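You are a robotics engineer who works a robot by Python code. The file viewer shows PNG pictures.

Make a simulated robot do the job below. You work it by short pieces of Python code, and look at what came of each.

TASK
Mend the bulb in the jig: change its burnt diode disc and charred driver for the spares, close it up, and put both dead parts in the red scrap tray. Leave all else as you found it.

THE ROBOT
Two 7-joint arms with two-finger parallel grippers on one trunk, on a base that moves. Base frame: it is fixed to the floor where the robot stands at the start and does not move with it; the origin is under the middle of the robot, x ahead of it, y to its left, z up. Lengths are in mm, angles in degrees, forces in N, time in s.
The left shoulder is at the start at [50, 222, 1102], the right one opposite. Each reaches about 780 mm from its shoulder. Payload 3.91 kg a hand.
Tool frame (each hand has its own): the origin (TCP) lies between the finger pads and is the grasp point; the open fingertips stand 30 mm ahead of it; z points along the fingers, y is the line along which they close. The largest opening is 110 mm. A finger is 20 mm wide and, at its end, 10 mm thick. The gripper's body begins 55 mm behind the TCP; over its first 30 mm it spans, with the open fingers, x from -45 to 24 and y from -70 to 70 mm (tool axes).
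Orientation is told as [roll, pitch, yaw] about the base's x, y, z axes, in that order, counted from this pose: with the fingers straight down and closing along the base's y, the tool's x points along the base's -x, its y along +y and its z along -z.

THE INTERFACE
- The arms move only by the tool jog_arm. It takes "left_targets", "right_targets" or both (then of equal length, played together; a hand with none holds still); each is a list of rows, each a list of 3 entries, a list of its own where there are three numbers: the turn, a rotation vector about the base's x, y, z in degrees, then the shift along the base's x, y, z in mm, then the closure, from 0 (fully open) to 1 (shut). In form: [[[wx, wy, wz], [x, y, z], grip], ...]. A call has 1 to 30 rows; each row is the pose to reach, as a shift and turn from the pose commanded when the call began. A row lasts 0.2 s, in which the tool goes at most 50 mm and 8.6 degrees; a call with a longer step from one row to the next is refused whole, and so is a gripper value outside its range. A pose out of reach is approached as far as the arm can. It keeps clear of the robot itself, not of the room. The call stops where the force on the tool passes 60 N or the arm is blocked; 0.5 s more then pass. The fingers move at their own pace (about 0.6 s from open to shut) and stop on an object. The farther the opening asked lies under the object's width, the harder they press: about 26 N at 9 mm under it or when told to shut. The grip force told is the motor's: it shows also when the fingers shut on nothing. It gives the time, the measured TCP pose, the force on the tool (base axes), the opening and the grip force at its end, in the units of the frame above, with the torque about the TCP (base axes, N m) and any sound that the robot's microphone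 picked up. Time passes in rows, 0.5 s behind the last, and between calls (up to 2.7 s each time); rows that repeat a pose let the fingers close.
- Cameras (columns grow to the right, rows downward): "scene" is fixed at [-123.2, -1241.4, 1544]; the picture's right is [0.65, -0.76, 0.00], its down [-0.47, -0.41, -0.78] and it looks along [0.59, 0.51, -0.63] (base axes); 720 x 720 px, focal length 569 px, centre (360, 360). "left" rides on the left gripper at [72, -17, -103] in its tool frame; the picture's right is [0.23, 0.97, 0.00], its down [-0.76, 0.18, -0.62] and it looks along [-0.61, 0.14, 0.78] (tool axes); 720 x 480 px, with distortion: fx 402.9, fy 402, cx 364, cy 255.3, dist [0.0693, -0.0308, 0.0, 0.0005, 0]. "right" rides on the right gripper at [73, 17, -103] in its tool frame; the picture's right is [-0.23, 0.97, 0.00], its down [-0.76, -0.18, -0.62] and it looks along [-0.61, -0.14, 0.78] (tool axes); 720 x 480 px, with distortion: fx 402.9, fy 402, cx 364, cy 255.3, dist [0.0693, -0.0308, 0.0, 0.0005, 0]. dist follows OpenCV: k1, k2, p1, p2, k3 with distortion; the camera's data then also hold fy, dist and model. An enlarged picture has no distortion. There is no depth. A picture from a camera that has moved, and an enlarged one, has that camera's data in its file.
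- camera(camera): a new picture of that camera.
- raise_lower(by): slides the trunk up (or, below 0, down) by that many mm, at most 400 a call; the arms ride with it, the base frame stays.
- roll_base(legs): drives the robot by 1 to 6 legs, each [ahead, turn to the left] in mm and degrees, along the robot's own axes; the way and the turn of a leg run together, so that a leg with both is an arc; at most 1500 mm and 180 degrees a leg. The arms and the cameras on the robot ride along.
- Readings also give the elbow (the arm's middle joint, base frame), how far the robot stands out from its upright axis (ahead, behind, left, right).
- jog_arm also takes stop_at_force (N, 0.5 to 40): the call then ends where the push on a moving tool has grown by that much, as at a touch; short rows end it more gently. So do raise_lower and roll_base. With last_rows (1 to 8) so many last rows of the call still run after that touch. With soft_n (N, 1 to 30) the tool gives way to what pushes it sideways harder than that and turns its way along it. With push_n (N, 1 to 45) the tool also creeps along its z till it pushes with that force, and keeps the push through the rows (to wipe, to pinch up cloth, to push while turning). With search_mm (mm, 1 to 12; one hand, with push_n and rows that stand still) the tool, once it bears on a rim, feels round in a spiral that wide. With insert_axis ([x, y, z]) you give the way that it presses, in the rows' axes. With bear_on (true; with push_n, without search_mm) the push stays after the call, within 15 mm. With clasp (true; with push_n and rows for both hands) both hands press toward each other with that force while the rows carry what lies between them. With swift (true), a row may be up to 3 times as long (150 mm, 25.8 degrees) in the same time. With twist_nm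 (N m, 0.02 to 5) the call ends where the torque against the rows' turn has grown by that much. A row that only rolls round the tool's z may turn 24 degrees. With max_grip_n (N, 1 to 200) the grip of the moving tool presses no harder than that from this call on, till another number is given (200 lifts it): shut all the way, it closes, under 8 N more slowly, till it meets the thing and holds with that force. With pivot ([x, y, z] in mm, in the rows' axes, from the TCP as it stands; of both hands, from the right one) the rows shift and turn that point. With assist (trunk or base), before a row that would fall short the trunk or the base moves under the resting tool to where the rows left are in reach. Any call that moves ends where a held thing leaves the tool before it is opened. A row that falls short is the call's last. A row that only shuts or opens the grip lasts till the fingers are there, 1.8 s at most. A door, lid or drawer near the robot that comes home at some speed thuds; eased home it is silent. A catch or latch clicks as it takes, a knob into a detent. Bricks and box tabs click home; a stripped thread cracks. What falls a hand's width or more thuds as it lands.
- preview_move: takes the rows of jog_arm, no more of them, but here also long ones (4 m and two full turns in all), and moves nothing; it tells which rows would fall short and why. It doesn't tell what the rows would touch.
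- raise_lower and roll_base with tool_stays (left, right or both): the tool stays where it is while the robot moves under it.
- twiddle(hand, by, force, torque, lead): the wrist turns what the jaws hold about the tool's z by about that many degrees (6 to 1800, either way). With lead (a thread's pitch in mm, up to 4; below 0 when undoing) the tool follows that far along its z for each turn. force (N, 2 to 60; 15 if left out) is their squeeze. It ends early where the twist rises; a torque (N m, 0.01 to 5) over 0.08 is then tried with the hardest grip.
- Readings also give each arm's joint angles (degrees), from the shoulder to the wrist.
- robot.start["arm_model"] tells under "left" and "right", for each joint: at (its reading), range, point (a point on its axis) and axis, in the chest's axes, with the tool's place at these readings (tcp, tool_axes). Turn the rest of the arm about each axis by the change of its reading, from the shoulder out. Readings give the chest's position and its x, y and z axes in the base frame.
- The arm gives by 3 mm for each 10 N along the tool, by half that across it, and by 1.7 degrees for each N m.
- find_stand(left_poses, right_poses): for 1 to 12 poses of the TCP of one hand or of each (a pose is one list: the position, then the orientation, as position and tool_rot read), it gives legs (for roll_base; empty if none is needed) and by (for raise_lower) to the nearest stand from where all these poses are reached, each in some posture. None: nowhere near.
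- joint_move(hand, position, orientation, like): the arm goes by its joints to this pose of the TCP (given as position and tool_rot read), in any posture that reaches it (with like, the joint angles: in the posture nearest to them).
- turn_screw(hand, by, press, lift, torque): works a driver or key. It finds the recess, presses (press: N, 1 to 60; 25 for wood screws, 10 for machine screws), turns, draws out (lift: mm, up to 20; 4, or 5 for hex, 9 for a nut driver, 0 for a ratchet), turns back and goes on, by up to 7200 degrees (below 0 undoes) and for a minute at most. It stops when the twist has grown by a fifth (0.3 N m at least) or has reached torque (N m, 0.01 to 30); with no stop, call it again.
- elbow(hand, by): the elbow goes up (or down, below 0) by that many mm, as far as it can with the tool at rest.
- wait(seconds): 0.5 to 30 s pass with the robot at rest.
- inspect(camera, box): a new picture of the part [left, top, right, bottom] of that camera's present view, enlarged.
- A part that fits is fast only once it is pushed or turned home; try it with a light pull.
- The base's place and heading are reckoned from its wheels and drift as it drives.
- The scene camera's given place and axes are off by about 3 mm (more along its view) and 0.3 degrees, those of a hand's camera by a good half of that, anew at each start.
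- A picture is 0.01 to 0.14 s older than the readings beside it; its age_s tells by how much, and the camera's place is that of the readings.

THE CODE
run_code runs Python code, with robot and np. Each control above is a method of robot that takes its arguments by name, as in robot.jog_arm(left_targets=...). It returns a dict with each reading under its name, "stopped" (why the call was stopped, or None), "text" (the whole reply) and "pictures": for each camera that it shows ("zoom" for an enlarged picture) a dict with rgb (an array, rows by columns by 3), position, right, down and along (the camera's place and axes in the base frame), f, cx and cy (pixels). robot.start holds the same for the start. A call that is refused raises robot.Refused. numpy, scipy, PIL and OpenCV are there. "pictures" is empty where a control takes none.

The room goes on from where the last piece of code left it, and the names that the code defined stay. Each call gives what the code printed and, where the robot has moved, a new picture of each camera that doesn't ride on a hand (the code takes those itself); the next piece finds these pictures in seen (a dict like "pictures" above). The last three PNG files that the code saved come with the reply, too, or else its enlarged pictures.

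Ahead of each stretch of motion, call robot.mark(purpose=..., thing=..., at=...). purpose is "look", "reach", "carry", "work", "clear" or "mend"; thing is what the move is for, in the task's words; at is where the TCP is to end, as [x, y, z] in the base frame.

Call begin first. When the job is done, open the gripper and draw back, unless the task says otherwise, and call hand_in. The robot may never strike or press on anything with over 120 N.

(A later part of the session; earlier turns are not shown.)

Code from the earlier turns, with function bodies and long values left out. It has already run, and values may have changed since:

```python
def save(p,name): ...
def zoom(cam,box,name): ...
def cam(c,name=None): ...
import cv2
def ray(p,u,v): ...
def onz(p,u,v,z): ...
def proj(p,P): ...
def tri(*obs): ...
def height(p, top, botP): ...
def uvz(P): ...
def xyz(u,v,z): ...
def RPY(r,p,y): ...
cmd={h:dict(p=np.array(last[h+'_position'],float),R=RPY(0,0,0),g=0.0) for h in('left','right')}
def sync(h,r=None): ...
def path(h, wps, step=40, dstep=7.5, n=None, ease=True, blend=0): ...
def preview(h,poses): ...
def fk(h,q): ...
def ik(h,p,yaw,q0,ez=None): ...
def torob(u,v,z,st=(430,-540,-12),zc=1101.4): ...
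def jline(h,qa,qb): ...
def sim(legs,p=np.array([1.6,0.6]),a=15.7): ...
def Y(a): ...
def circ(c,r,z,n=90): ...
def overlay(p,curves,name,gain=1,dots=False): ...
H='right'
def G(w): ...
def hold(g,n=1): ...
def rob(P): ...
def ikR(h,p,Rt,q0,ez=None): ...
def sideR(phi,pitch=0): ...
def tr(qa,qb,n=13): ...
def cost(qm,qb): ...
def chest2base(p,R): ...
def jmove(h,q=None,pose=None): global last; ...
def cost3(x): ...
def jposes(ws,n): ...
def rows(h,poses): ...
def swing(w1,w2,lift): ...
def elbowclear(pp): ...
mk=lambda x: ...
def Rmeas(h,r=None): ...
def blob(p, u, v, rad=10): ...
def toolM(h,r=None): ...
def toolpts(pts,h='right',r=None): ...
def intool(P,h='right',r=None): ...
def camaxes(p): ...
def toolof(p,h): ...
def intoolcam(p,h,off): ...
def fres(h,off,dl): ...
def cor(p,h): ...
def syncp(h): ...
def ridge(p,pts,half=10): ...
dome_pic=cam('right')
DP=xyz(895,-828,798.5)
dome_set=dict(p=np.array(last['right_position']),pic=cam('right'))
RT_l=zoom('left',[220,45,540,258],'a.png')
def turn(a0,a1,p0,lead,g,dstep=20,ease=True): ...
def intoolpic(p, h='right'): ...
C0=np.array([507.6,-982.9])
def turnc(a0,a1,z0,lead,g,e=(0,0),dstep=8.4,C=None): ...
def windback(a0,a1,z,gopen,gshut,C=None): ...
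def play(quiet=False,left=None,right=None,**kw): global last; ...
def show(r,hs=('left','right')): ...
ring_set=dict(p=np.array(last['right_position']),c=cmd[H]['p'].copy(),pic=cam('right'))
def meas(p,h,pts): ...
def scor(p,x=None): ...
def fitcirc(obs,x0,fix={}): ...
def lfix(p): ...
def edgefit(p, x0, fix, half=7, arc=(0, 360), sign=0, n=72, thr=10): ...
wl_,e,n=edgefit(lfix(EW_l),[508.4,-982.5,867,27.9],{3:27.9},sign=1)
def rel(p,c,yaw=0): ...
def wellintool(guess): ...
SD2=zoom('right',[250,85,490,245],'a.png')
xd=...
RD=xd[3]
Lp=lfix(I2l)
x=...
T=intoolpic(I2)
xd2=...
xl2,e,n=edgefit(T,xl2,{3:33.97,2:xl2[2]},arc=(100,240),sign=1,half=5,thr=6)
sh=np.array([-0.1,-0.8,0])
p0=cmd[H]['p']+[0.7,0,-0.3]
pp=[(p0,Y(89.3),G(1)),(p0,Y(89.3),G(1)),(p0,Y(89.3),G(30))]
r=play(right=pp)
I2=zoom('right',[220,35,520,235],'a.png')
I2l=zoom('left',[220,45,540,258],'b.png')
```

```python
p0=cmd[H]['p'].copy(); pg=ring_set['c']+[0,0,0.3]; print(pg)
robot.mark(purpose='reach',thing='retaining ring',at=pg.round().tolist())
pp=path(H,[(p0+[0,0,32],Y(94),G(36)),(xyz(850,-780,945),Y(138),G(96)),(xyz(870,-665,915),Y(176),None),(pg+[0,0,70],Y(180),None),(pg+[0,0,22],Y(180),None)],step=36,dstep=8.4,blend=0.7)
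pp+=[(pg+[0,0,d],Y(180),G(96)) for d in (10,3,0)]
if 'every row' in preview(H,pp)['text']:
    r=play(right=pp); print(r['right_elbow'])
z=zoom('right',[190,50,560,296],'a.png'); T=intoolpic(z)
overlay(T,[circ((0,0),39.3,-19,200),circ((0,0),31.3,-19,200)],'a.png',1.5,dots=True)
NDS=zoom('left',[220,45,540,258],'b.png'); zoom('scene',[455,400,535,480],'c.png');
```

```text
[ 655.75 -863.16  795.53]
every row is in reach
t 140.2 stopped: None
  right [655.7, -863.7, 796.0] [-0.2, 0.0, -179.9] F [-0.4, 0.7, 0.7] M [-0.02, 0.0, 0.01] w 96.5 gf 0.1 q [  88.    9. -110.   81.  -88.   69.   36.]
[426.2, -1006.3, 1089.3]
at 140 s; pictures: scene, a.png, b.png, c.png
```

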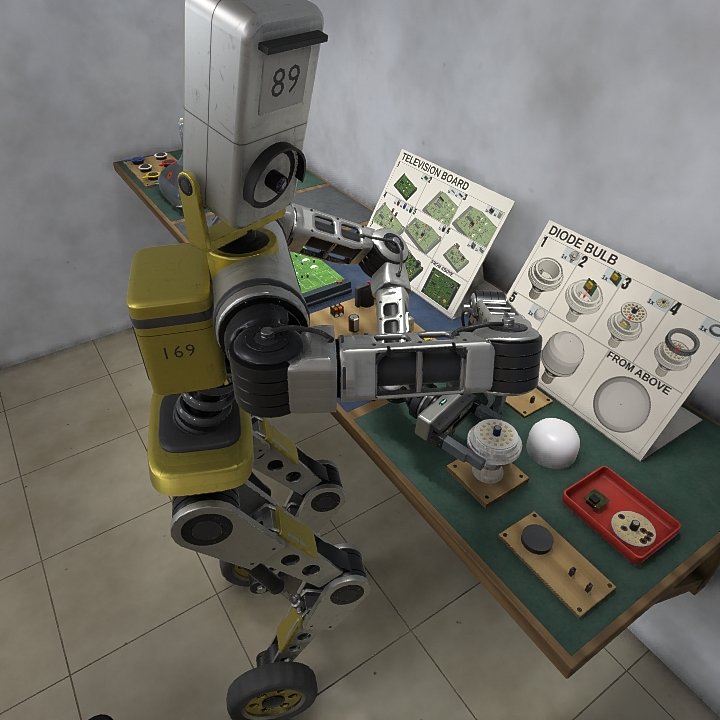

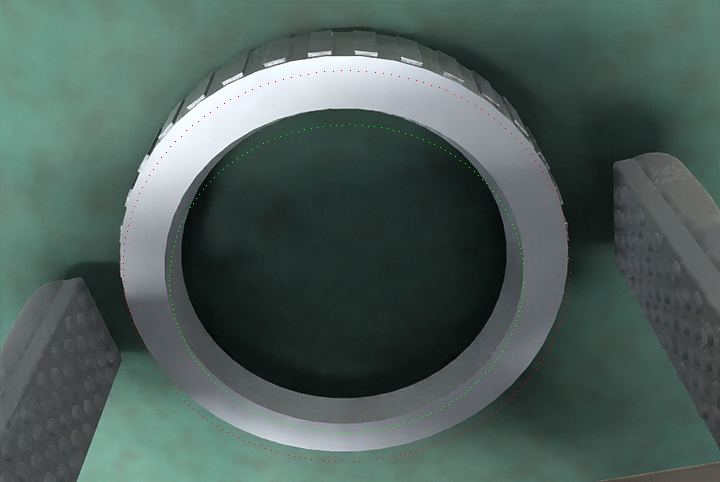

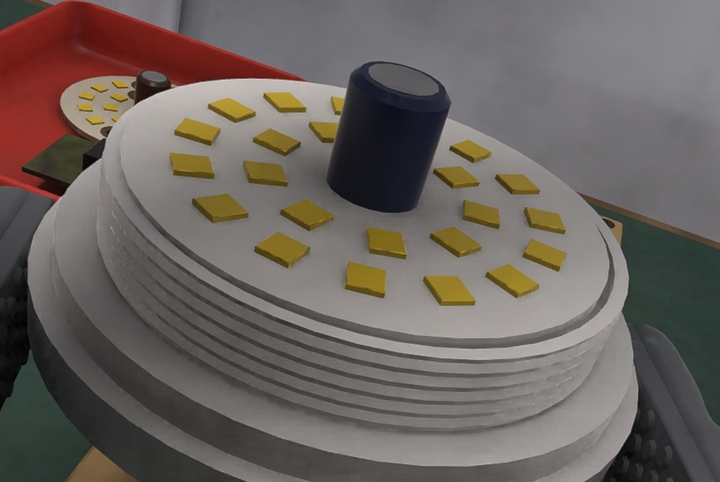

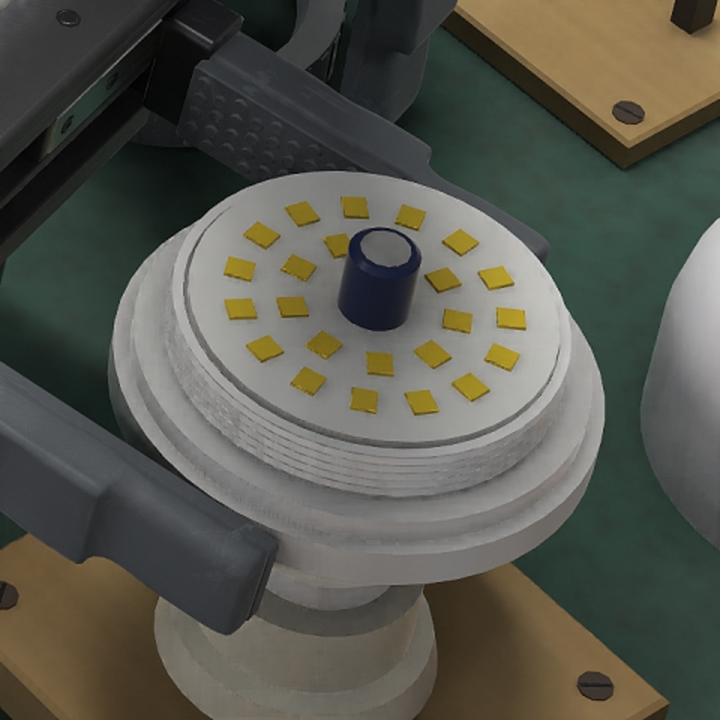

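```python
x,e=fitcirc([(T,[(121,260),(150,158),(235,84),(345,56),(455,81),(535,155),(568,255),(520,378),(345,451),(190,395)])],[0,0,-20,39.3],{3:39.3}); print(x,e)
sh=np.array([x[0],x[1],min(0,x[2]+19.3)]); assert np.linalg.norm(sh)<4
pg=cmd[H]['p']+Y(180).apply(sh)
r=play(right=[(pg,Y(180),G(90)),(pg,Y(180),G(66))])
assert 76<r['right_width']<81
robot.mark(purpose='carry',thing='retaining ring',at=[*C0,899])
pp=path(H,[(pg+[0,0,75],Y(180),None),(xyz(870,-670,925),Y(198),None),(xyz(850,-785,945),Y(275),None),((*C0,940),Y(350),None),((*C0,912),Y(372),None)],step=32,dstep=8.4,blend=1)
pp+=[(np.array([*C0,906.5]),Y(372),G(66))]
print(len(pp))
if 'every row' in preview(H,pp)['text']:
    r=play(right=pp)
I3=zoom('right',[170,28,570,295],'a.png'); I3l=zoom('left',[220,25,540,238],'b.png'); print(toolof(I3,H)[0])
```

```text
[ -1.62   0.01 -20.5   39.3 ] 2.9
t 140.8 stopped: None
  right [655.9, -863.9, 796.5] [-0.1, 0.0, -179.9] F [-0.5, -1.0, 2.4] M [0.02, 0.01, 0.0] w 79.2 gf 26.1 q [  88.    8. -110.   81.  -88.   69.   36.]
28
every row is in reach
t 146.8 stopped: None
  right [507.8, -982.2, 906.6] [-0.2, -0.3, 11.9] F [-0.6, -0.1, -1.1] M [0.02, 0.01, 0.0] w 79.2 gf 25.9 q [  97.   49.  -99.  115.  -88.   84. -163.]
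[ 506.19 -982.08  907.87]
at 147 s; pictures: scene, a.png, b.png
```

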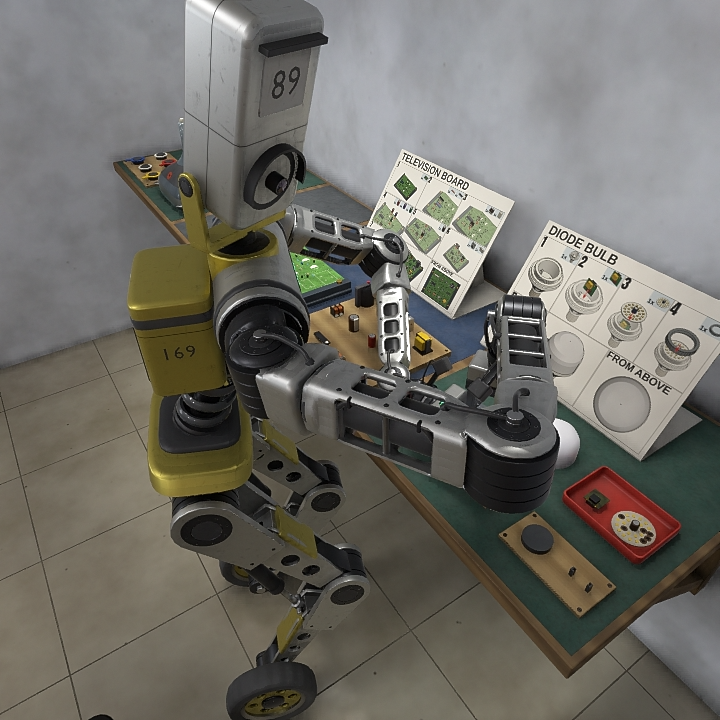

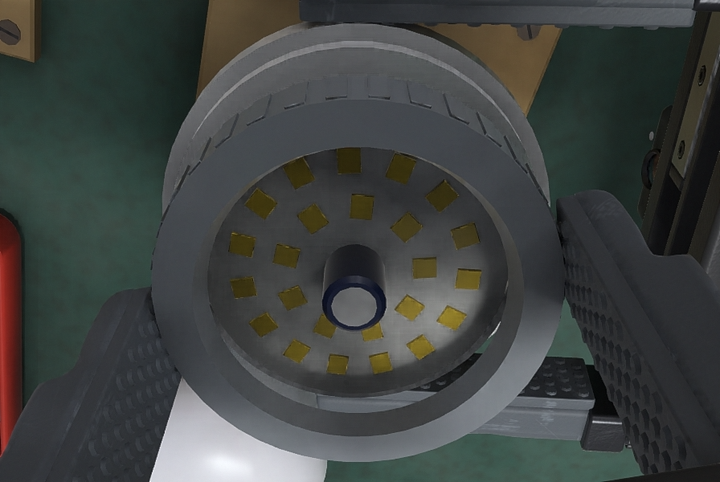

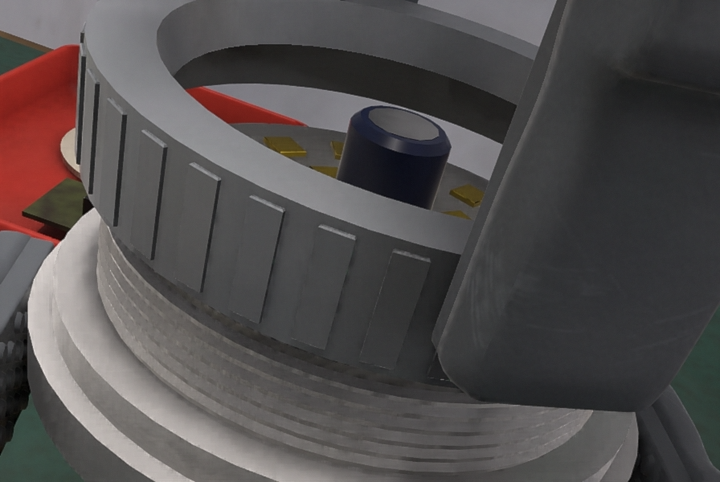

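```python
def leds(p,thr=18):
    im=p['rgb'].astype(float); m=((im[...,0]+im[...,1])/2-im[...,2]>thr)&(im[...,1]>0.7*im[...,0])&(im[...,2]<0.45*im[...,1])
    n,lab,stt,cen=cv2.connectedComponentsWithStats(m.astype(np.uint8)); return [(tuple(c),s[4]) for c,s in zip(cen[1:],stt[1:]) if 150<s[4]<4000]
def ledfit(p,guess,fix):
    T=intoolpic(p); pts=[]
    for c,a in leds(p):
        P=onz(T,*c,guess[2]); A=np.linalg.norm(np.cross(onz(T,c[0]+1,c[1],guess[2])-P,onz(T,c[0],c[1]+1,guess[2])-P))*a
        if abs(np.linalg.norm(P[:2]-guess[:2])-guess[3])<3.5 and 22<A<34: pts.append(c)
    return (*fitcirc([(T,pts)],guess,fix),len(pts))
xx,e,n=ledfit(SD2,np.array([-0.5,-0.9,-51.9,24.]),{2:-51.9}); print('calib',xx,e,n); RLED=xx[3]
T=intoolpic(I3)
xg,e=fitcirc([(T,[(151,280),(180,188),(260,122),(355,99),(460,121),(535,185),(564,270),(520,385),(360,460),(215,405)])],[0,0,-20,39.3],{3:39.3}); print('ring',xg,e)
xi,e,n=edgefit(T,[*xg[:3],31.3],{2:xg[2]},half=5,thr=6); print('ring inner',xi,e,n)
xh,e,n=ledfit(I3,np.array([0,0,-37.5,RLED]),{3:RLED}); print('leds',xh,e,n)
xf,e=fitcirc([(T,[(163,200),(196,97),(270,37),(355,21),(450,43),(527,118),(549,195)])],[0,0,-55,44.2],{2:xh[2]-18}); print('flange',xf,e)
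print('offset base',Y(372).apply(xh[:3]-xg[:3]))
```

```text
calib [ -0.65  -0.72 -51.9   24.69] 0.1 5
ring [ -0.27   0.31 -20.81  39.3 ] 3.0
ring inner [  0.32   0.26 -20.81  31.85] 2.8 51
Traceback (most recent call last):
  File "code85", line 15, in <module>
    xh,e,n=ledfit(I3,np.array([0,0,-37.5,RLED]),{3:RLED}); print('leds',xh,e,n)
           ~~~~~~^^^^^^^^^^^^^^^^^^^^^^^^^^^^^^^^^^^^^^^^
  File "code85", line 10, in ledfit
    return (*fitcirc([(T,pts)],guess,fix),len(pts))
             ~~~~~~~^^^^^^^^^^^^^^^^^^^^^
  File "code66", line 15, in fitcirc
    s=least_squares(f,x0[free],loss='soft_l1',f_scale=1.5,diff_step=1e-5); return full(s.x), round(float(np.abs(s.fun).max()),1)
                                                                                                         ~~~~~~~~~~~~~~~~~^^
ValueError: zero-size array to reduction operation maximum which has no identity
at 147 s; pictures: none, as the robot has not moved
```

```python
xx,e=fitcirc([(intoolpic(SD2),[(357,46),(276,60),(211,103),(174,167),(168,238),(304,377),(372,380),(437,358),(524,182),(495,117),(435,67)])],[-0.5,-0.9,-51.9,24.],{2:-51.9}); print(xx,e); RLED=xx[3]
xh,e=fitcirc([(T,[(260,203),(242,244),(244,287),(264,324),(297,351),(337,364),(380,362),(420,346),(451,317),(468,279),(466,235),(443,196),(401,168),(348,160)])],[0.1,0.1,-37.5,RLED],{3:RLED}); print('leds',xh,e,'cap',onz(T,353.5,306,xh[2]+13.7))
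xf,e=fitcirc([(T,[(163,200),(196,97),(270,37),(355,21),(450,43),(527,118),(549,195)])],[0.1,0.1,-55,44.2],{2:xh[2]-18}); print('flange',xf,e)
print('offset base',Y(372).apply(xh[:3]-xg[:3]))
Lp=lfix(I3l)
print('ring L',fitcirc([(Lp,[(83,40),(100,80),(150,125),(240,180),(350,226),(460,254)])],[508.5,-982,886,39.3],{3:39.3,2:869.5+xg[2]-xh[2]}),wl_)
```

```text
[ -0.59  -0.61 -51.9   24.72] 0.7
leds [  1.95  -0.68 -40.61  24.72] 1.1 cap [  2.31  -1.11 -26.91]
flange [  1.04  -0.33 -58.61  44.98] 1.5
offset base [  2.37  -0.5  -19.8 ]
ring L (array([ 507.77, -977.24,  889.3 ,   39.3 ]), 3.1) [ 508.57 -981.97  867.17   27.9 ]
at 147 s; pictures: none, as the robot has not moved
```

```python
p0=cmd[H]['p'].copy(); sh=np.array([0.5,-0.4,0])
pp=[(p0+sh+[0,0,-d],Y(372),G(66)) for d in (1.5,3.2,4.6,6,7.4,8.8,10.2,11.6)]
r=play(right=pp,stop_at_force=3,quiet=True); show(r); print(cmd[H]['p'])
I4=zoom('right',[170,28,570,295],'a.png'); I4l=zoom('left',[220,45,540,258],'b.png')
```

```text
t 149.0 stopped: stopped in row 8 (right hand): the force on the tool changed by as much as was asked; the commanded pose now lies on the row's line, as far along as the tool got
  left [507.9, -962.9, 841.3] [0.1, 85.1, 89.0] F [-1.4, 0.6, -0.4] M [0.04, 0.01, 0.04] w 87.7 gf 25.8 q [  68.    8. -117.  100.  -43.  -50.  -64.]
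  right [507.0, -983.3, 897.4] [0.0, -0.2, 11.8] F [-0.3, 0.0, -0.2] M [0.02, 0.04, 0.01] w 79.2 gf 25.8 q [  96.   49. -100.  114.  -89.   83. -163.]
[ 508.1  -983.3   897.42]
at 149 s; pictures: scene, a.png, b.png
```

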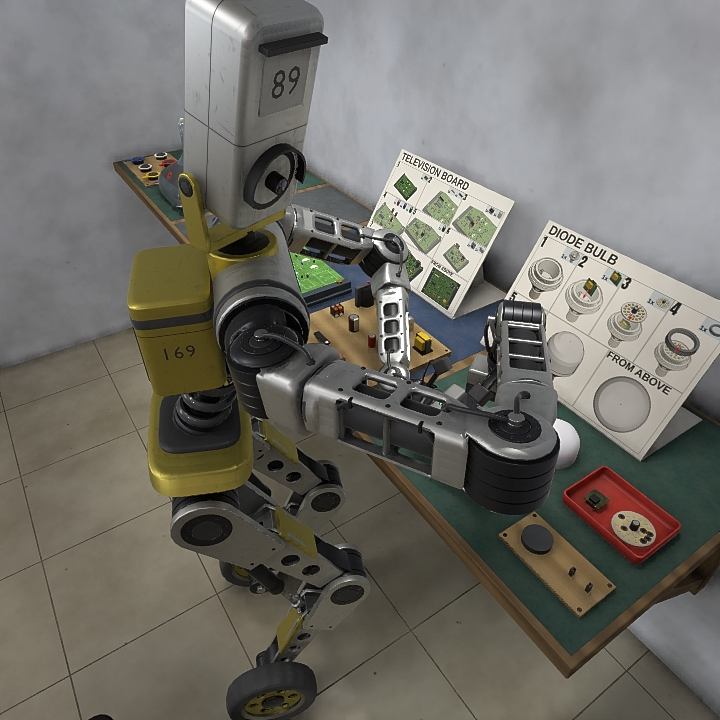

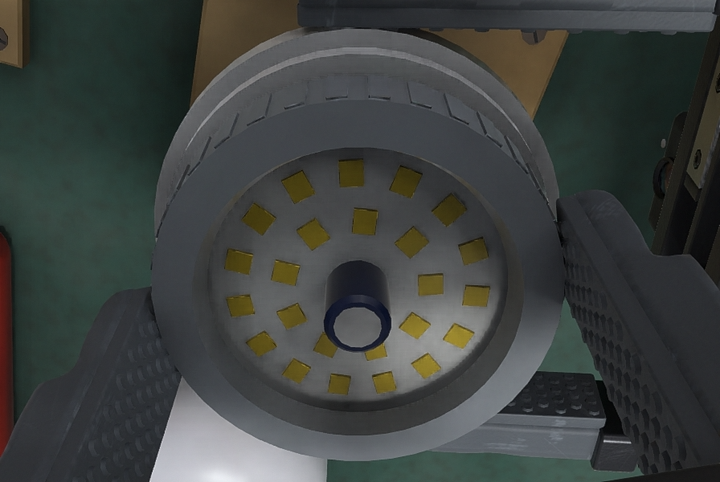

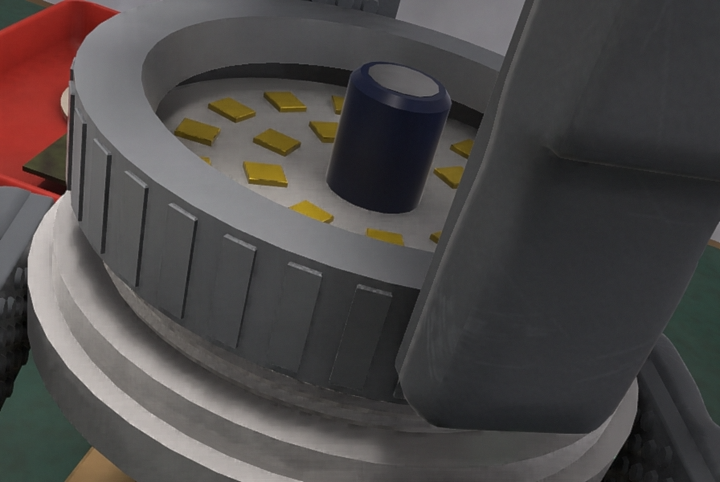

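```python
C1=np.array([508.0,-983.1])
robot.mark(purpose='work',thing='retaining ring',at=[*C1,893])
z0=cmd[H]['p'][2]-1.2
pp=[(np.array([*C1,z0]),Y(370),G(66))]+turnc(370,50,z0,2,G(66),dstep=20,C=C1)
r=play(right=pp,twist_nm=0.35,quiet=True); show(r); print(cmd[H]['p'])
I4=zoom('right',[170,28,570,295],'a.png'); I4l=zoom('left',[220,45,540,258],'b.png')
```

```text
t 152.9 stopped: None
  left [507.8, -963.0, 841.2] [-2.1, 85.2, 86.9] F [-0.6, -0.4, -0.6] M [-0.04, -0.1, -0.04] w 87.7 gf 25.7 q [  67.    8. -117.  100.  -43.  -50.  -64.]
  right [508.2, -982.7, 895.2] [0.3, 0.1, 49.9] F [0.6, 0.3, 2.6] M [0.01, 0.07, 0.04] w 79.2 gf 26.1 q [  96.   48. -101.  114.  -89.   83.  158.]
[ 508.   -983.1   894.44]
at 153 s; pictures: scene, a.png, b.png
```

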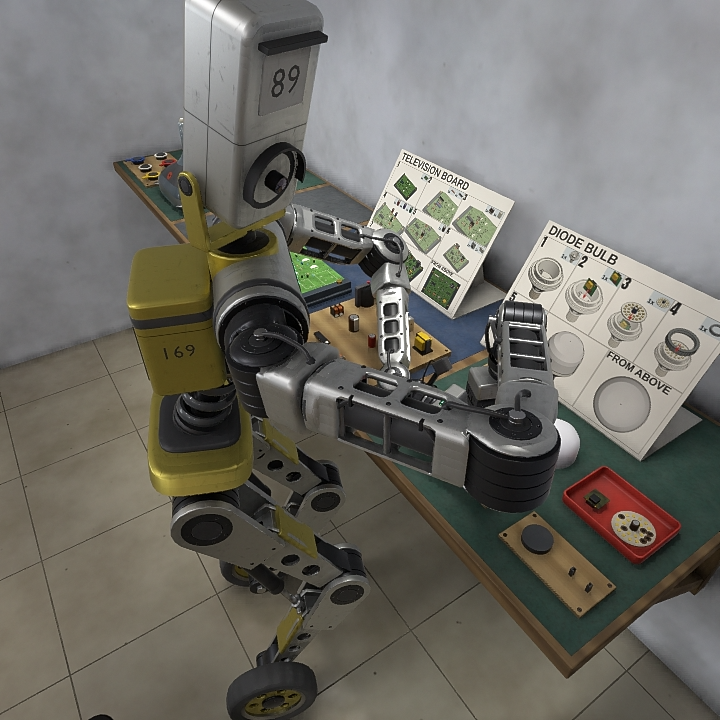

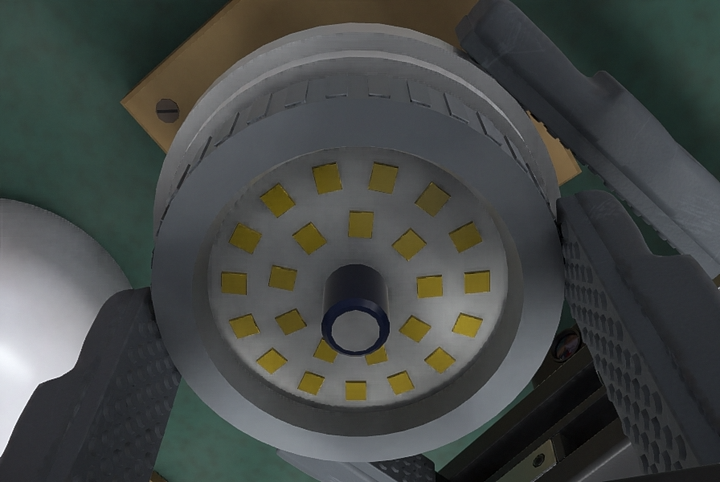

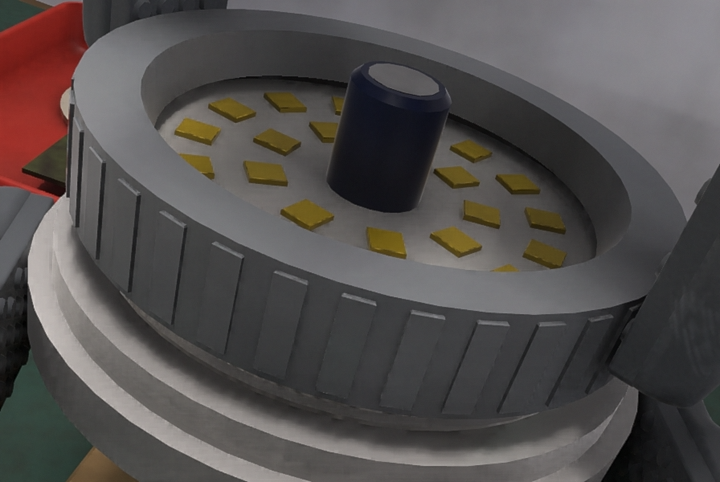

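```python
z0=895.0
r=play(right=windback(50,370,z0,G(89),G(66),C=C1),quiet=True); show(r)
if not r['stopped'] and 76<r['right_width']<80.5 and np.linalg.norm(r['right_ft_force'])<8:
    r=play(right=turnc(370,50,z0-0.3,2,G(66),dstep=18,C=C1),twist_nm=0.25,quiet=True); show(r); print(cmd[H]['p'])
I4=zoom('right',[170,28,570,295],'a.png'); I4l=zoom('left',[220,45,540,258],'b.png')
xt,e,n=edgefit(lfix(RT_l),[508.5,-982,874.3,39.3],{1:wl_[1]},arc=(20,160),sign=-1,half=12,thr=8); print('tight',xt,e,n)
xn,e,n=edgefit(lfix(I4l),xt+[0,0,0.4,0],{1:wl_[1],3:xt[3]},arc=(20,125),sign=-1,half=12,thr=6); print('now',xn,e,n)
```

```text
t 157.3 stopped: None
  left [507.9, -963.1, 841.3] [0.0, 85.0, 88.8] F [0.7, -0.1, 0.5] M [0.03, 0.01, 0.01] w 87.7 gf 26.7 q [  67.    8. -117.  100.  -43.  -50.  -64.]
  right [508.8, -983.3, 894.4] [0.1, 0.0, 10.0] F [-0.4, -0.1, -0.6] M [-0.04, 0.01, 0.01] w 78.7 gf 25.7 q [  95.   49.  -99.  114.  -89.   84. -162.]
t 161.5 stopped: None
  left [507.6, -963.2, 841.3] [-2.5, 85.1, 86.4] F [-0.9, 0.0, -1.2] M [0.01, -0.12, -0.08] w 87.7 gf 26.9 q [  68.    8. -117.  100.  -43.  -50.  -64.]
  right [508.3, -984.4, 892.7] [0.0, 0.1, 50.1] F [2.2, 1.2, -0.2] M [0.02, 0.06, 0.06] w 78.7 gf 26.0 q [  96.   48. -101.  114.  -89.   83.  159.]
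[ 508.   -983.1   892.92]
tight [ 508.82 -981.97  875.06   39.73] 0.9 70
now [ 508.7  -981.97  875.64   39.73] 0.7 71
at 162 s; pictures: scene, a.png, b.png
```

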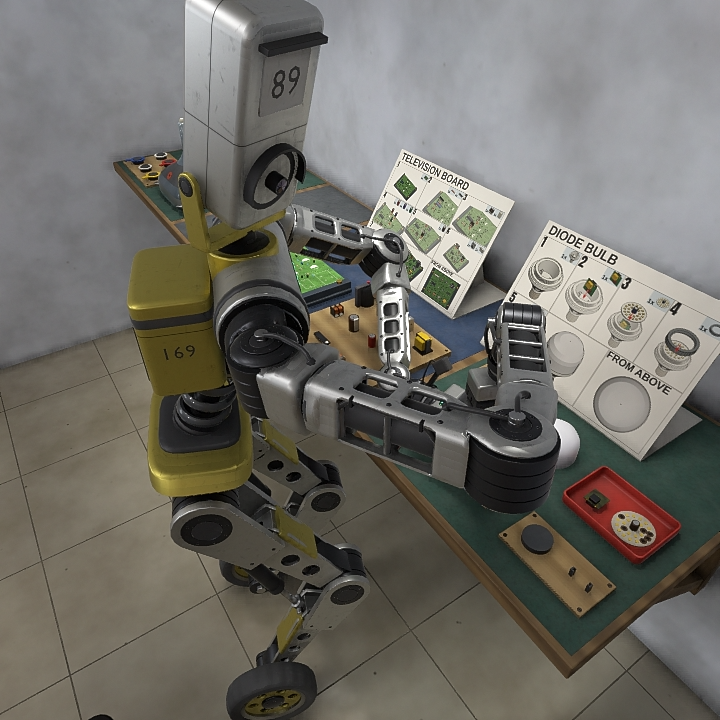

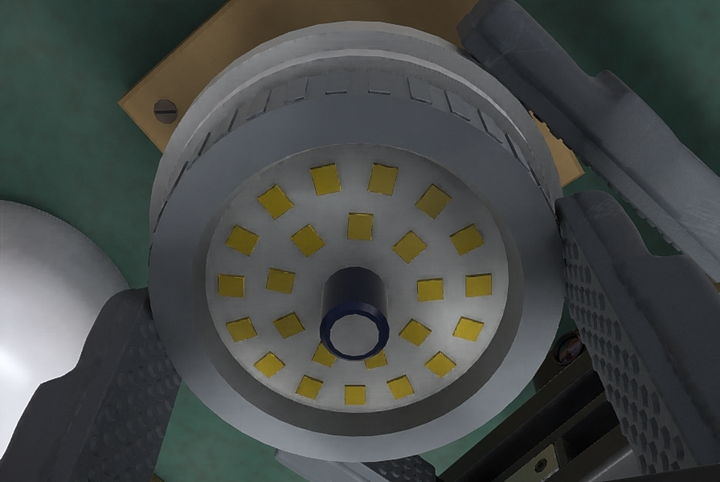

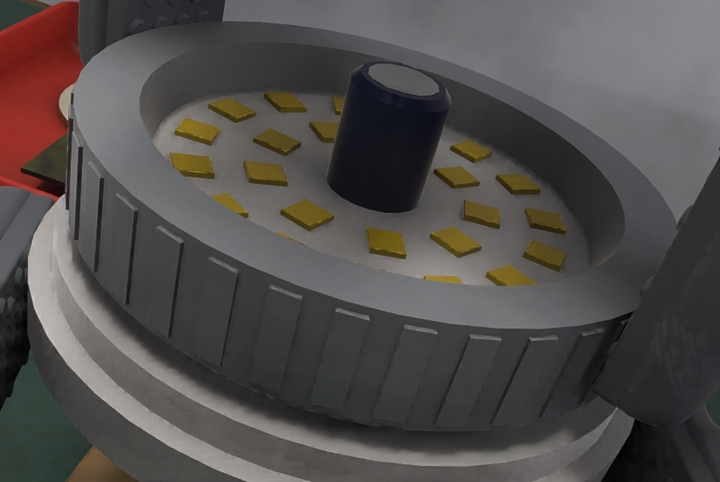

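```python
z0=893.0
r=play(right=windback(50,240,z0,G(89),G(66),C=C1),quiet=True); show(r)
def ringz():
    z=zoom('left',[220,45,540,258],'b.png')
    xn,e,n=edgefit(lfix(z),xt+[0,0,0.2,0],{1:wl_[1],3:xt[3],0:508.7},arc=(70,150),sign=-1,half=8,thr=6); print('ring above first height',xn[2]-xt[2],e,n)
if not r['stopped'] and 76<r['right_width']<80.5 and np.linalg.norm(r['right_ft_force'])<8:
    ang=[234,222,208,194,180,168,158]+list(range(152,84,-4))
    r=play(right=[(np.array([*C1,z0-2*(240-a)/360]),Y(a),G(66)) for a in ang],twist_nm=0.3,quiet=True); show(r); print(cmd[H]['p'],cmd[H]['R'].as_euler('xyz',degrees=True))
I4=zoom('right',[170,28,570,295],'a.png'); ringz()
```

```text
t 164.8 stopped: None
  left [507.8, -963.0, 841.3] [0.0, 85.1, 89.0] F [0.3, 0.5, 1.2] M [0.01, 0.02, 0.01] w 87.7 gf 26.1 q [  68.    8. -117.  100.  -43.  -50.  -64.]
  right [507.8, -984.1, 892.9] [-0.2, 0.1, -119.8] F [-0.2, -0.7, 1.1] M [-0.02, -0.04, 0.02] w 78.5 gf 26.2 q [  96.   48. -100.  114.  -89.   83.  -32.]
t 167.1 stopped: stopped in row 9 (right hand): the torque grew by the amount asked; the commanded pose is now the measured one
  left [507.9, -963.2, 841.3] [0.9, 85.1, 89.7] F [-0.4, 0.7, -0.2] M [0.02, 0.01, 0.28] w 87.7 gf 25.8 q [  68.    8. -117.  100.  -43.  -50.  -64.]
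  right [507.5, -982.2, 893.6] [-0.1, -0.1, 154.1] F [0.3, 1.6, 0.1] M [-0.04, -0.01, -0.32] w 78.5 gf 25.7 q [  96.   48. -101.  114.  -89.   82.   54.]
[ 507.5 -982.2  893.6] [ -0.1  -0.1 154.1]
ring above first height 0.10754692714658631 0.5 63
at 167 s; pictures: scene, a.png, b.png
```

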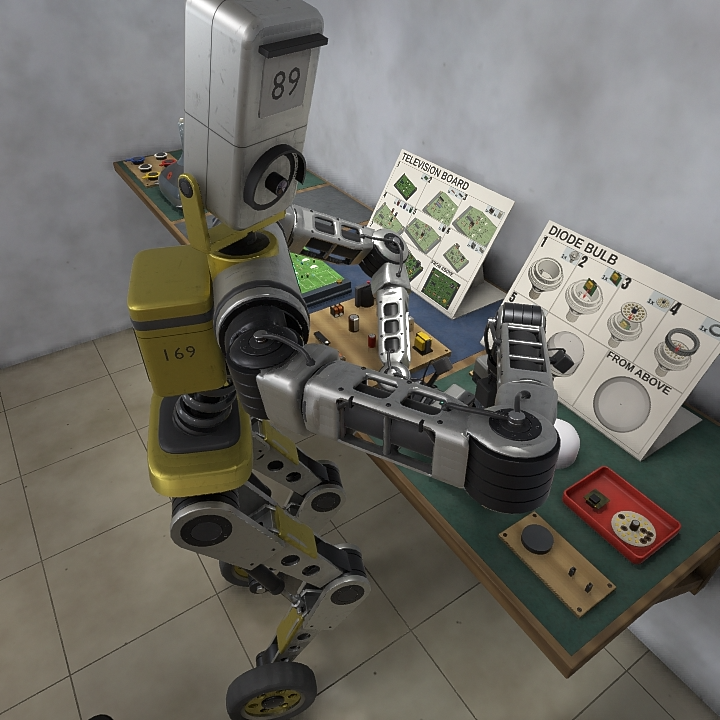

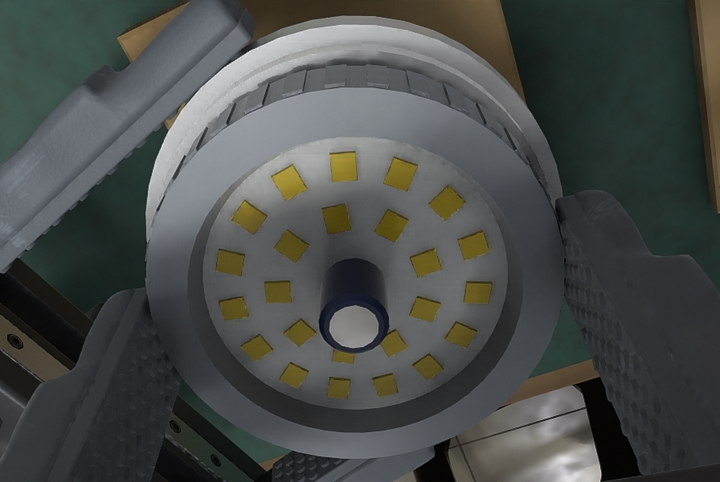

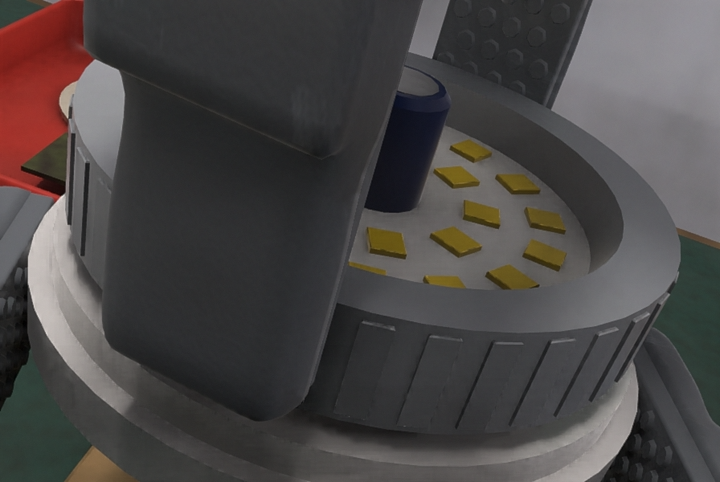

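```python
p0=cmd[H]['p'].copy(); Rn=cmd[H]['R']
r=play(right=[(p0,Y(-1.5*i)*Rn,G(66)) for i in range(1,13)],twist_nm=0.3,quiet=True); show(r)
ringz(); I4=zoom('right',[170,28,570,295],'a.png')
```

```text
t 168.2 stopped: stopped in row 4 (right hand): the torque grew by the amount asked; the commanded pose is now the measured one
  left [508.0, -963.1, 841.2] [0.5, 85.1, 88.5] F [0.6, -0.1, 0.2] M [0.0, -0.04, 0.18] w 87.7 gf 26.0 q [  68.    9. -117.  100.  -44.  -49.  -63.]
  right [507.3, -982.0, 893.6] [0.0, -0.1, 152.2] F [1.0, 0.7, -0.5] M [-0.02, -0.03, -0.21] w 78.5 gf 25.7 q [  96.   48. -101.  114.  -89.   83.   56.]
ring above first height 0.10392171396244976 1.0 64
at 168 s; pictures: scene, b.png, a.png
```

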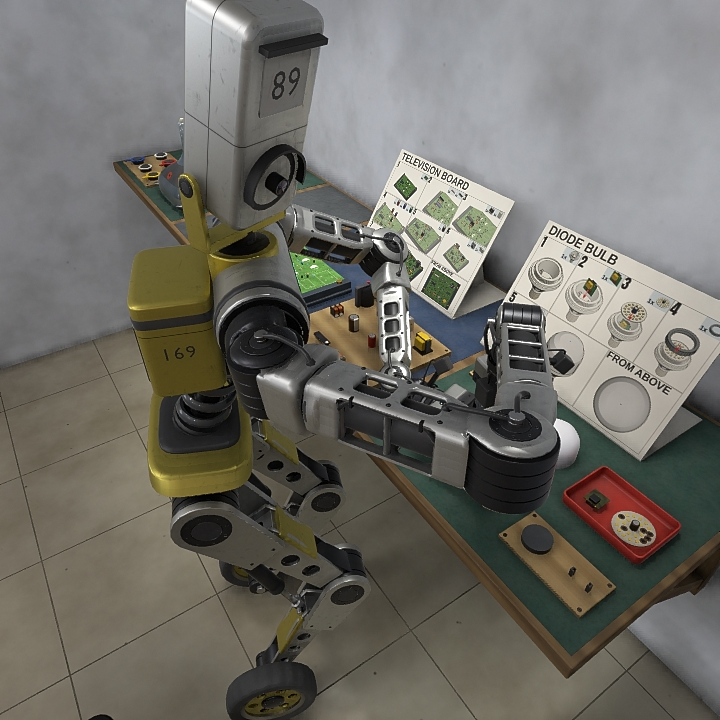

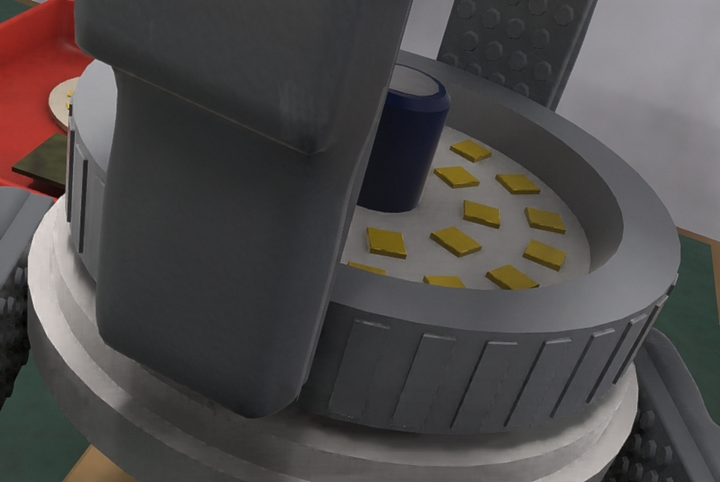

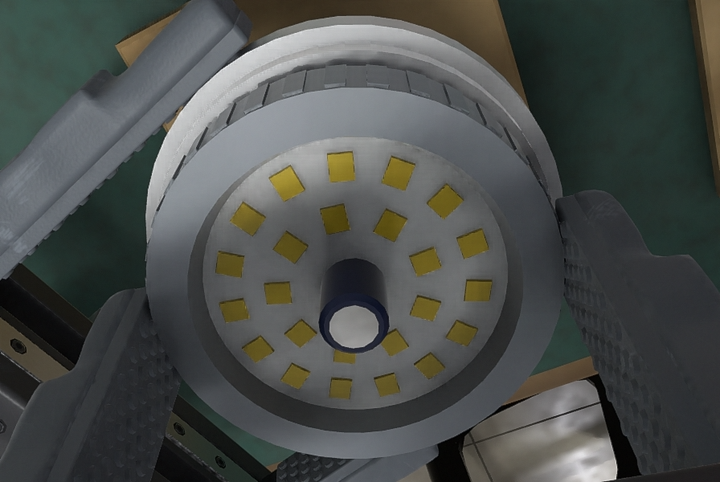

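```python
p0=cmd[H]['p'].copy(); pg=np.array([*DP[:2],798.6]); print(pg,dome_set['p'])
robot.mark(purpose='reach',thing='dome of the bulb',at=pg.round().tolist())
pp=hold(G(96)); cmd[H]['g']=G(96)
pp+=path(H,[(p0+[0,0,38],Y(150),G(100)),(xyz(820,-816,936),Y(140),G(107)),(xyz(885,-826,915),Y(131),None),(pg+[0,0,75],Y(130),None),(pg+[0,0,20],Y(130),None)],step=34,blend=0.5)
pp+=[(pg+[0,0,d],Y(130),G(107)) for d in (8,0)]
if 'every row' in preview(H,pp)['text']:
    r=play(right=pp,quiet=True); show(r)
z=zoom('right',[310,240,430,320],'a.png'); D2=cam('right','b.png'); RF_l=zoom('left',[220,45,540,258],'c.png')
def apex(p,guess=(368,278),rad=22):
    g=p['rgb'].astype(np.float32).mean(2); d=cv2.medianBlur(p['rgb'],9).astype(np.float32).mean(2)-cv2.GaussianBlur(g,(0,0),0.8)
    u,v=guess; w=d[v-rad:v+rad,u-rad:u+rad]; k=np.unravel_index(w.argmax(),w.shape); ww=np.clip(w[k[0]-2:k[0]+3,k[1]-2:k[1]+3],0,None)
    yy,xx=np.mgrid[-2:3,-2:3]; return (u-rad+k[1]+(ww*xx).sum()/ww.sum(),v-rad+k[0]+(ww*yy).sum()/ww.sum())
for n,p in(('on bulb',dome_pic),('set down',dome_set['pic']),('now',D2)): a=apex(p); print(n,np.round(a,1),onz(intoolpic(p),*a,20.5))
```

```text
[  635.74 -1040.41   798.6 ] [  636.7 -1040.8   797.6]
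every row is in reach
t 171.2 stopped: None
  left [508.0, -963.0, 841.3] [1.1, 85.1, 88.7] F [-1.1, -1.4, -0.1] M [0.03, 0.0, 0.01] w 87.7 gf 25.9 q [  68.    9. -117.  100.  -44.  -49.  -63.]
  right [635.3, -1041.2, 798.3] [0.1, 0.1, 130.8] F [1.0, 0.2, -0.1] M [0.02, 0.01, -0.02] w 105.0 gf 0.0 q [  84.   25. -103.   70.  -90.   74.   58.]
on bulb [367.4 277.1] [-0.93 -0.19 20.5 ]
set down [367.4 277.1] [-0.91 -0.19 20.5 ]
now [361.  270.7] [-3.59 -1.36 20.5 ]
at 171 s; pictures: scene, a.png, b.png, c.png
```

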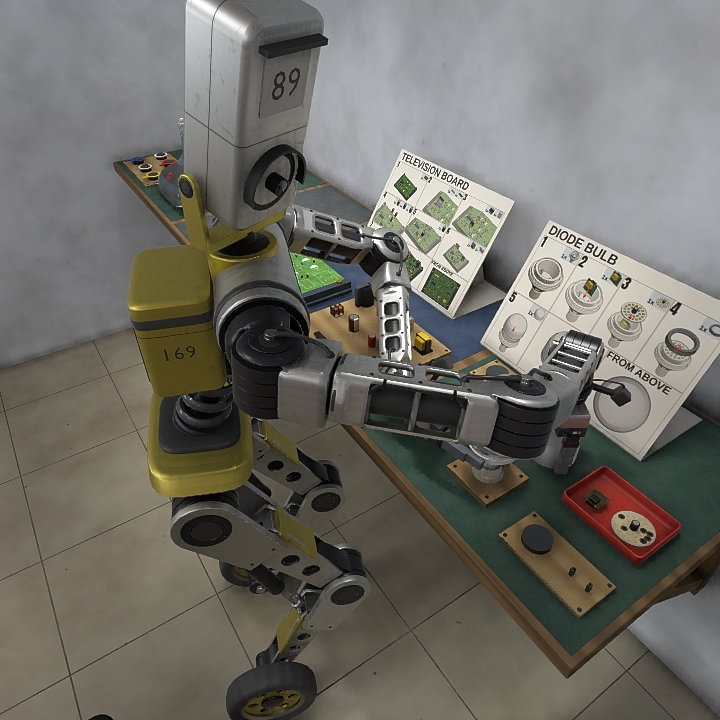

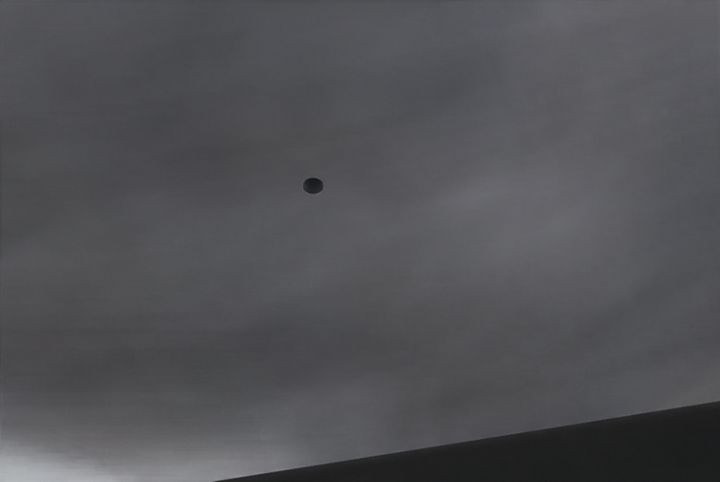

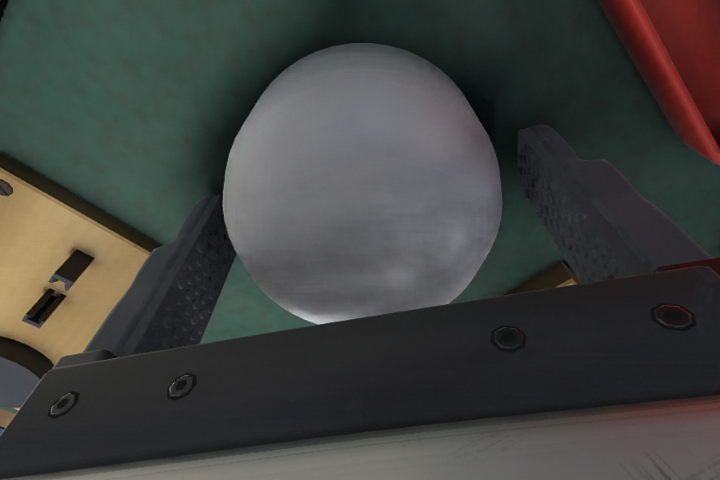

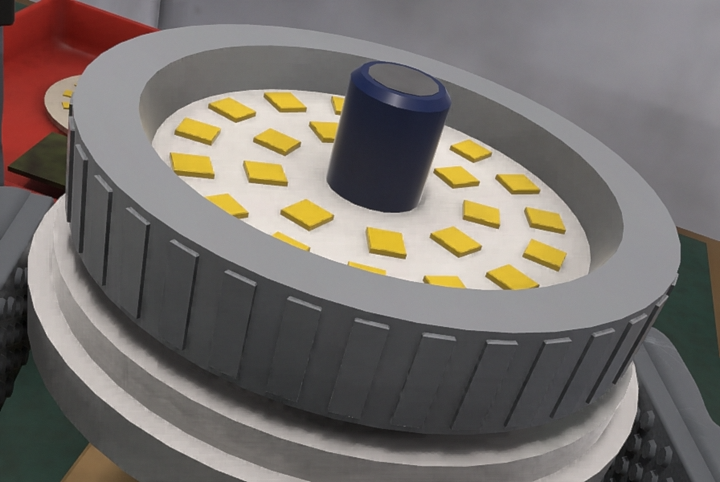

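```python
pg=cmd[H]['p']+Y(130).apply([-2.3,-1.2,-0.5])
r=play(right=[(pg,Y(130),G(98)),(pg,Y(130),G(74))])
assert 86<r['right_width']<90
robot.mark(purpose='carry',thing='dome of the bulb',at=[*C1,888])
pp=path(H,[(pg+[0,0,75],None,None),(xyz(880,-826,932),None,None),(xyz(800,-813,956),None,None),((*C0,950),None,None),((*C0,930),None,None)],step=32,blend=0.5)
pp+=[(np.array([*C0,z]),Y(130),G(74)) for z in (920,915)]
if 'every row' in preview(H,pp)['text']:
    r=play(right=pp)
D3=cam('right','b.png'); a=apex(D3); print(np.round(a,1),onz(intoolpic(D3),*a,20.5),toolof(D3,H)[0])
D3l=zoom('left',[200,70,560,310],'a.png'); D3z=zoom('right',[230,0,500,180],'c.png')
```

```text
t 171.8 stopped: None
  right [635.5, -1042.7, 798.0] [0.1, 0.1, 130.8] F [-0.5, 0.6, 1.3] M [-0.03, -0.01, -0.02] w 89.0 gf 25.6 q [  84.   25. -103.   69.  -90.   74.   57.]
every row is in reach
t 174.5 stopped: None
  right [508.2, -984.1, 912.8] [0.2, 0.1, 130.8] F [0.6, -0.4, 0.1] M [-0.02, 0.01, 0.04] w 89.0 gf 26.5 q [ 98.  49. -99. 114. -86.  85.  78.]
[367.8 273.9] [-2.05  0.17 20.5 ] [ 506.52 -982.06  914.11]
at 175 s; pictures: scene, b.png, a.png, c.png
```

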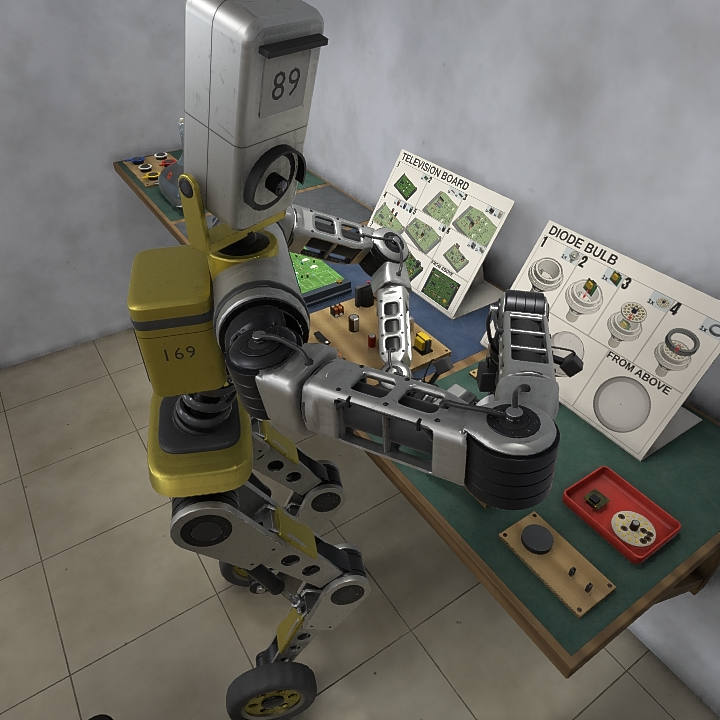

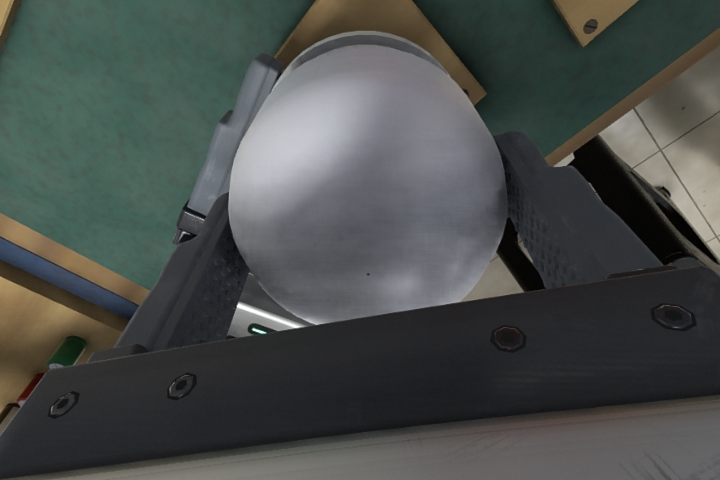

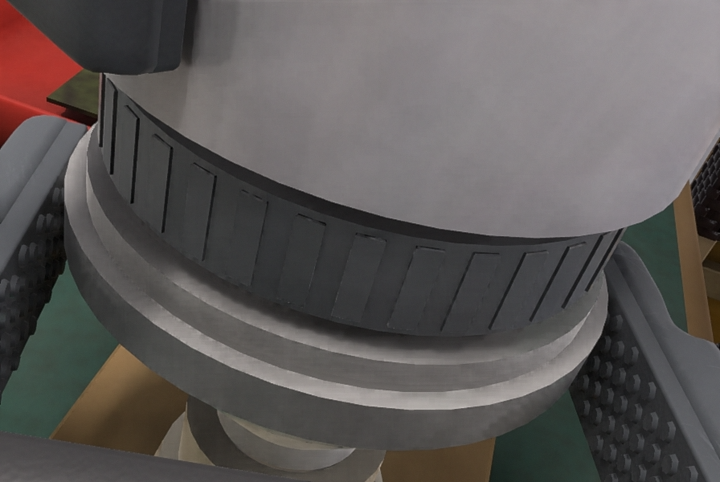

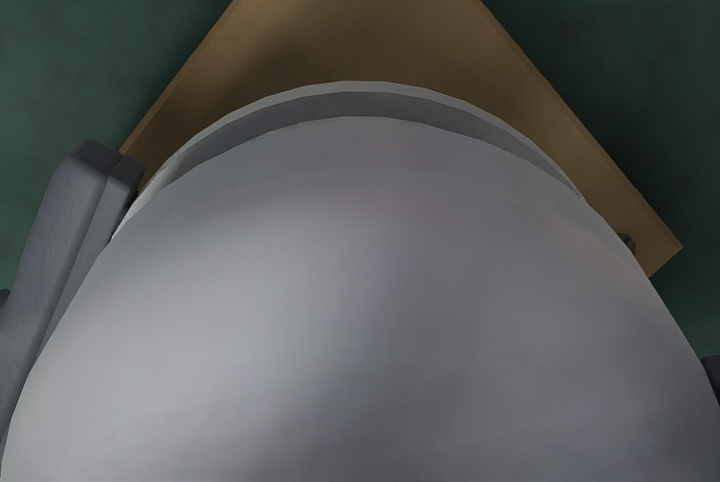

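```python
Lp=lfix(D3l)
xs,e=fitcirc([(Lp,[(65,195),(85,250),(130,298),(200,348),(300,390),(420,409),(520,398),(580,360),(607,305)])],[508.5,-982,852,44.5],{1:wl_[1]}); 
xs,e,n=edgefit(Lp,xs,{1:wl_[1]},arc=(20,160),sign=-1,half=6,thr=6); print('flange L',xs,e,n)
rim=[(108,78),(150,113),(210,150),(290,186),(380,215),(470,233),(560,237),(630,226),(675,200)]
for dz in (25,26,27): print(dz,fitcirc([(Lp,rim)],[508.5,-982,878,44.5],{2:xs[2]+dz,3:xs[3]})[0]-xs)
print('free',fitcirc([(Lp,rim)],[508.5,-982,878,44.5],{3:xs[3]})[0]-xs)
T=intoolpic(D3z)
xr_,e=fitcirc([(T,[(160,192),(220,153),(290,126),(360,116),(440,127),(510,153),(570,190)])],[0.1,0.1,-37,xs[3]],{2:-37,3:xs[3]}); print('rim R',xr_,e)
for dz in (25,26,27):
    xf,e=fitcirc([(T,[(175,160),(225,122),(290,99),(355,91),(420,98),(490,124),(550,166)])],[0.1,0.1,-63,xs[3]],{2:-37-dz,3:xs[3]}); print(dz,Y(131).apply(xr_[:3]-xf[:3]),e)
```

```text
flange L [ 508.61 -981.97  852.84   44.63] 0.8 72
25 [-0.86 -3.15 25.    0.  ]
26 [-0.34 -1.72 26.    0.  ]
27 [ 0.06 -0.27 27.    0.  ]
free [-0.37 -1.8  25.94  0.  ]
rim R [ -1.56  -0.03 -37.    44.63] 3.7
25 [-0.18 -1.84 25.  ] 3.3
26 [-0.07 -1.97 26.  ] 2.8
27 [ 0.04 -2.1  27.  ] 2.3
at 175 s; pictures: none, as the robot has not moved
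```

```python
p0=cmd[H]['p'].copy(); sh=np.array([0.2,1.7,0])
pp=[(p0+sh+[0,0,-d],Y(130),G(74)) for d in (1,4,8.5,13,16.5,18.5)]
r=play(right=pp,stop_at_force=3,quiet=True); show(r)
def domeoff(dz):
    z=zoom('left',[200,70,560,310],'a.png')
    x,e,n=edgefit(lfix(z),xs+[0,0,dz,0],{3:xs[3]},arc=(55,155),sign=-1,half=12,thr=8); print('dome offset',x-xs,e,n); return x-xs
o=domeoff(7.5); D4z=zoom('right',[230,0,500,180],'c.png')
```

```text
t 176.2 stopped: None
  left [508.0, -963.0, 841.3] [1.1, 85.1, 88.9] F [0.8, 0.2, -0.5] M [0.02, 0.01, 0.01] w 87.7 gf 25.9 q [  68.    9. -117.  100.  -44.  -49.  -63.]
  right [507.9, -980.2, 895.7] [0.1, 0.1, 130.8] F [0.3, -0.6, -1.3] M [-0.01, -0.02, -0.02] w 89.0 gf 25.7 q [  96.   48. -100.  114.  -89.   83.   78.]
dome offset [0.44 0.59 7.92 0.  ] 1.1 59
at 176 s; pictures: scene, a.png, c.png
```

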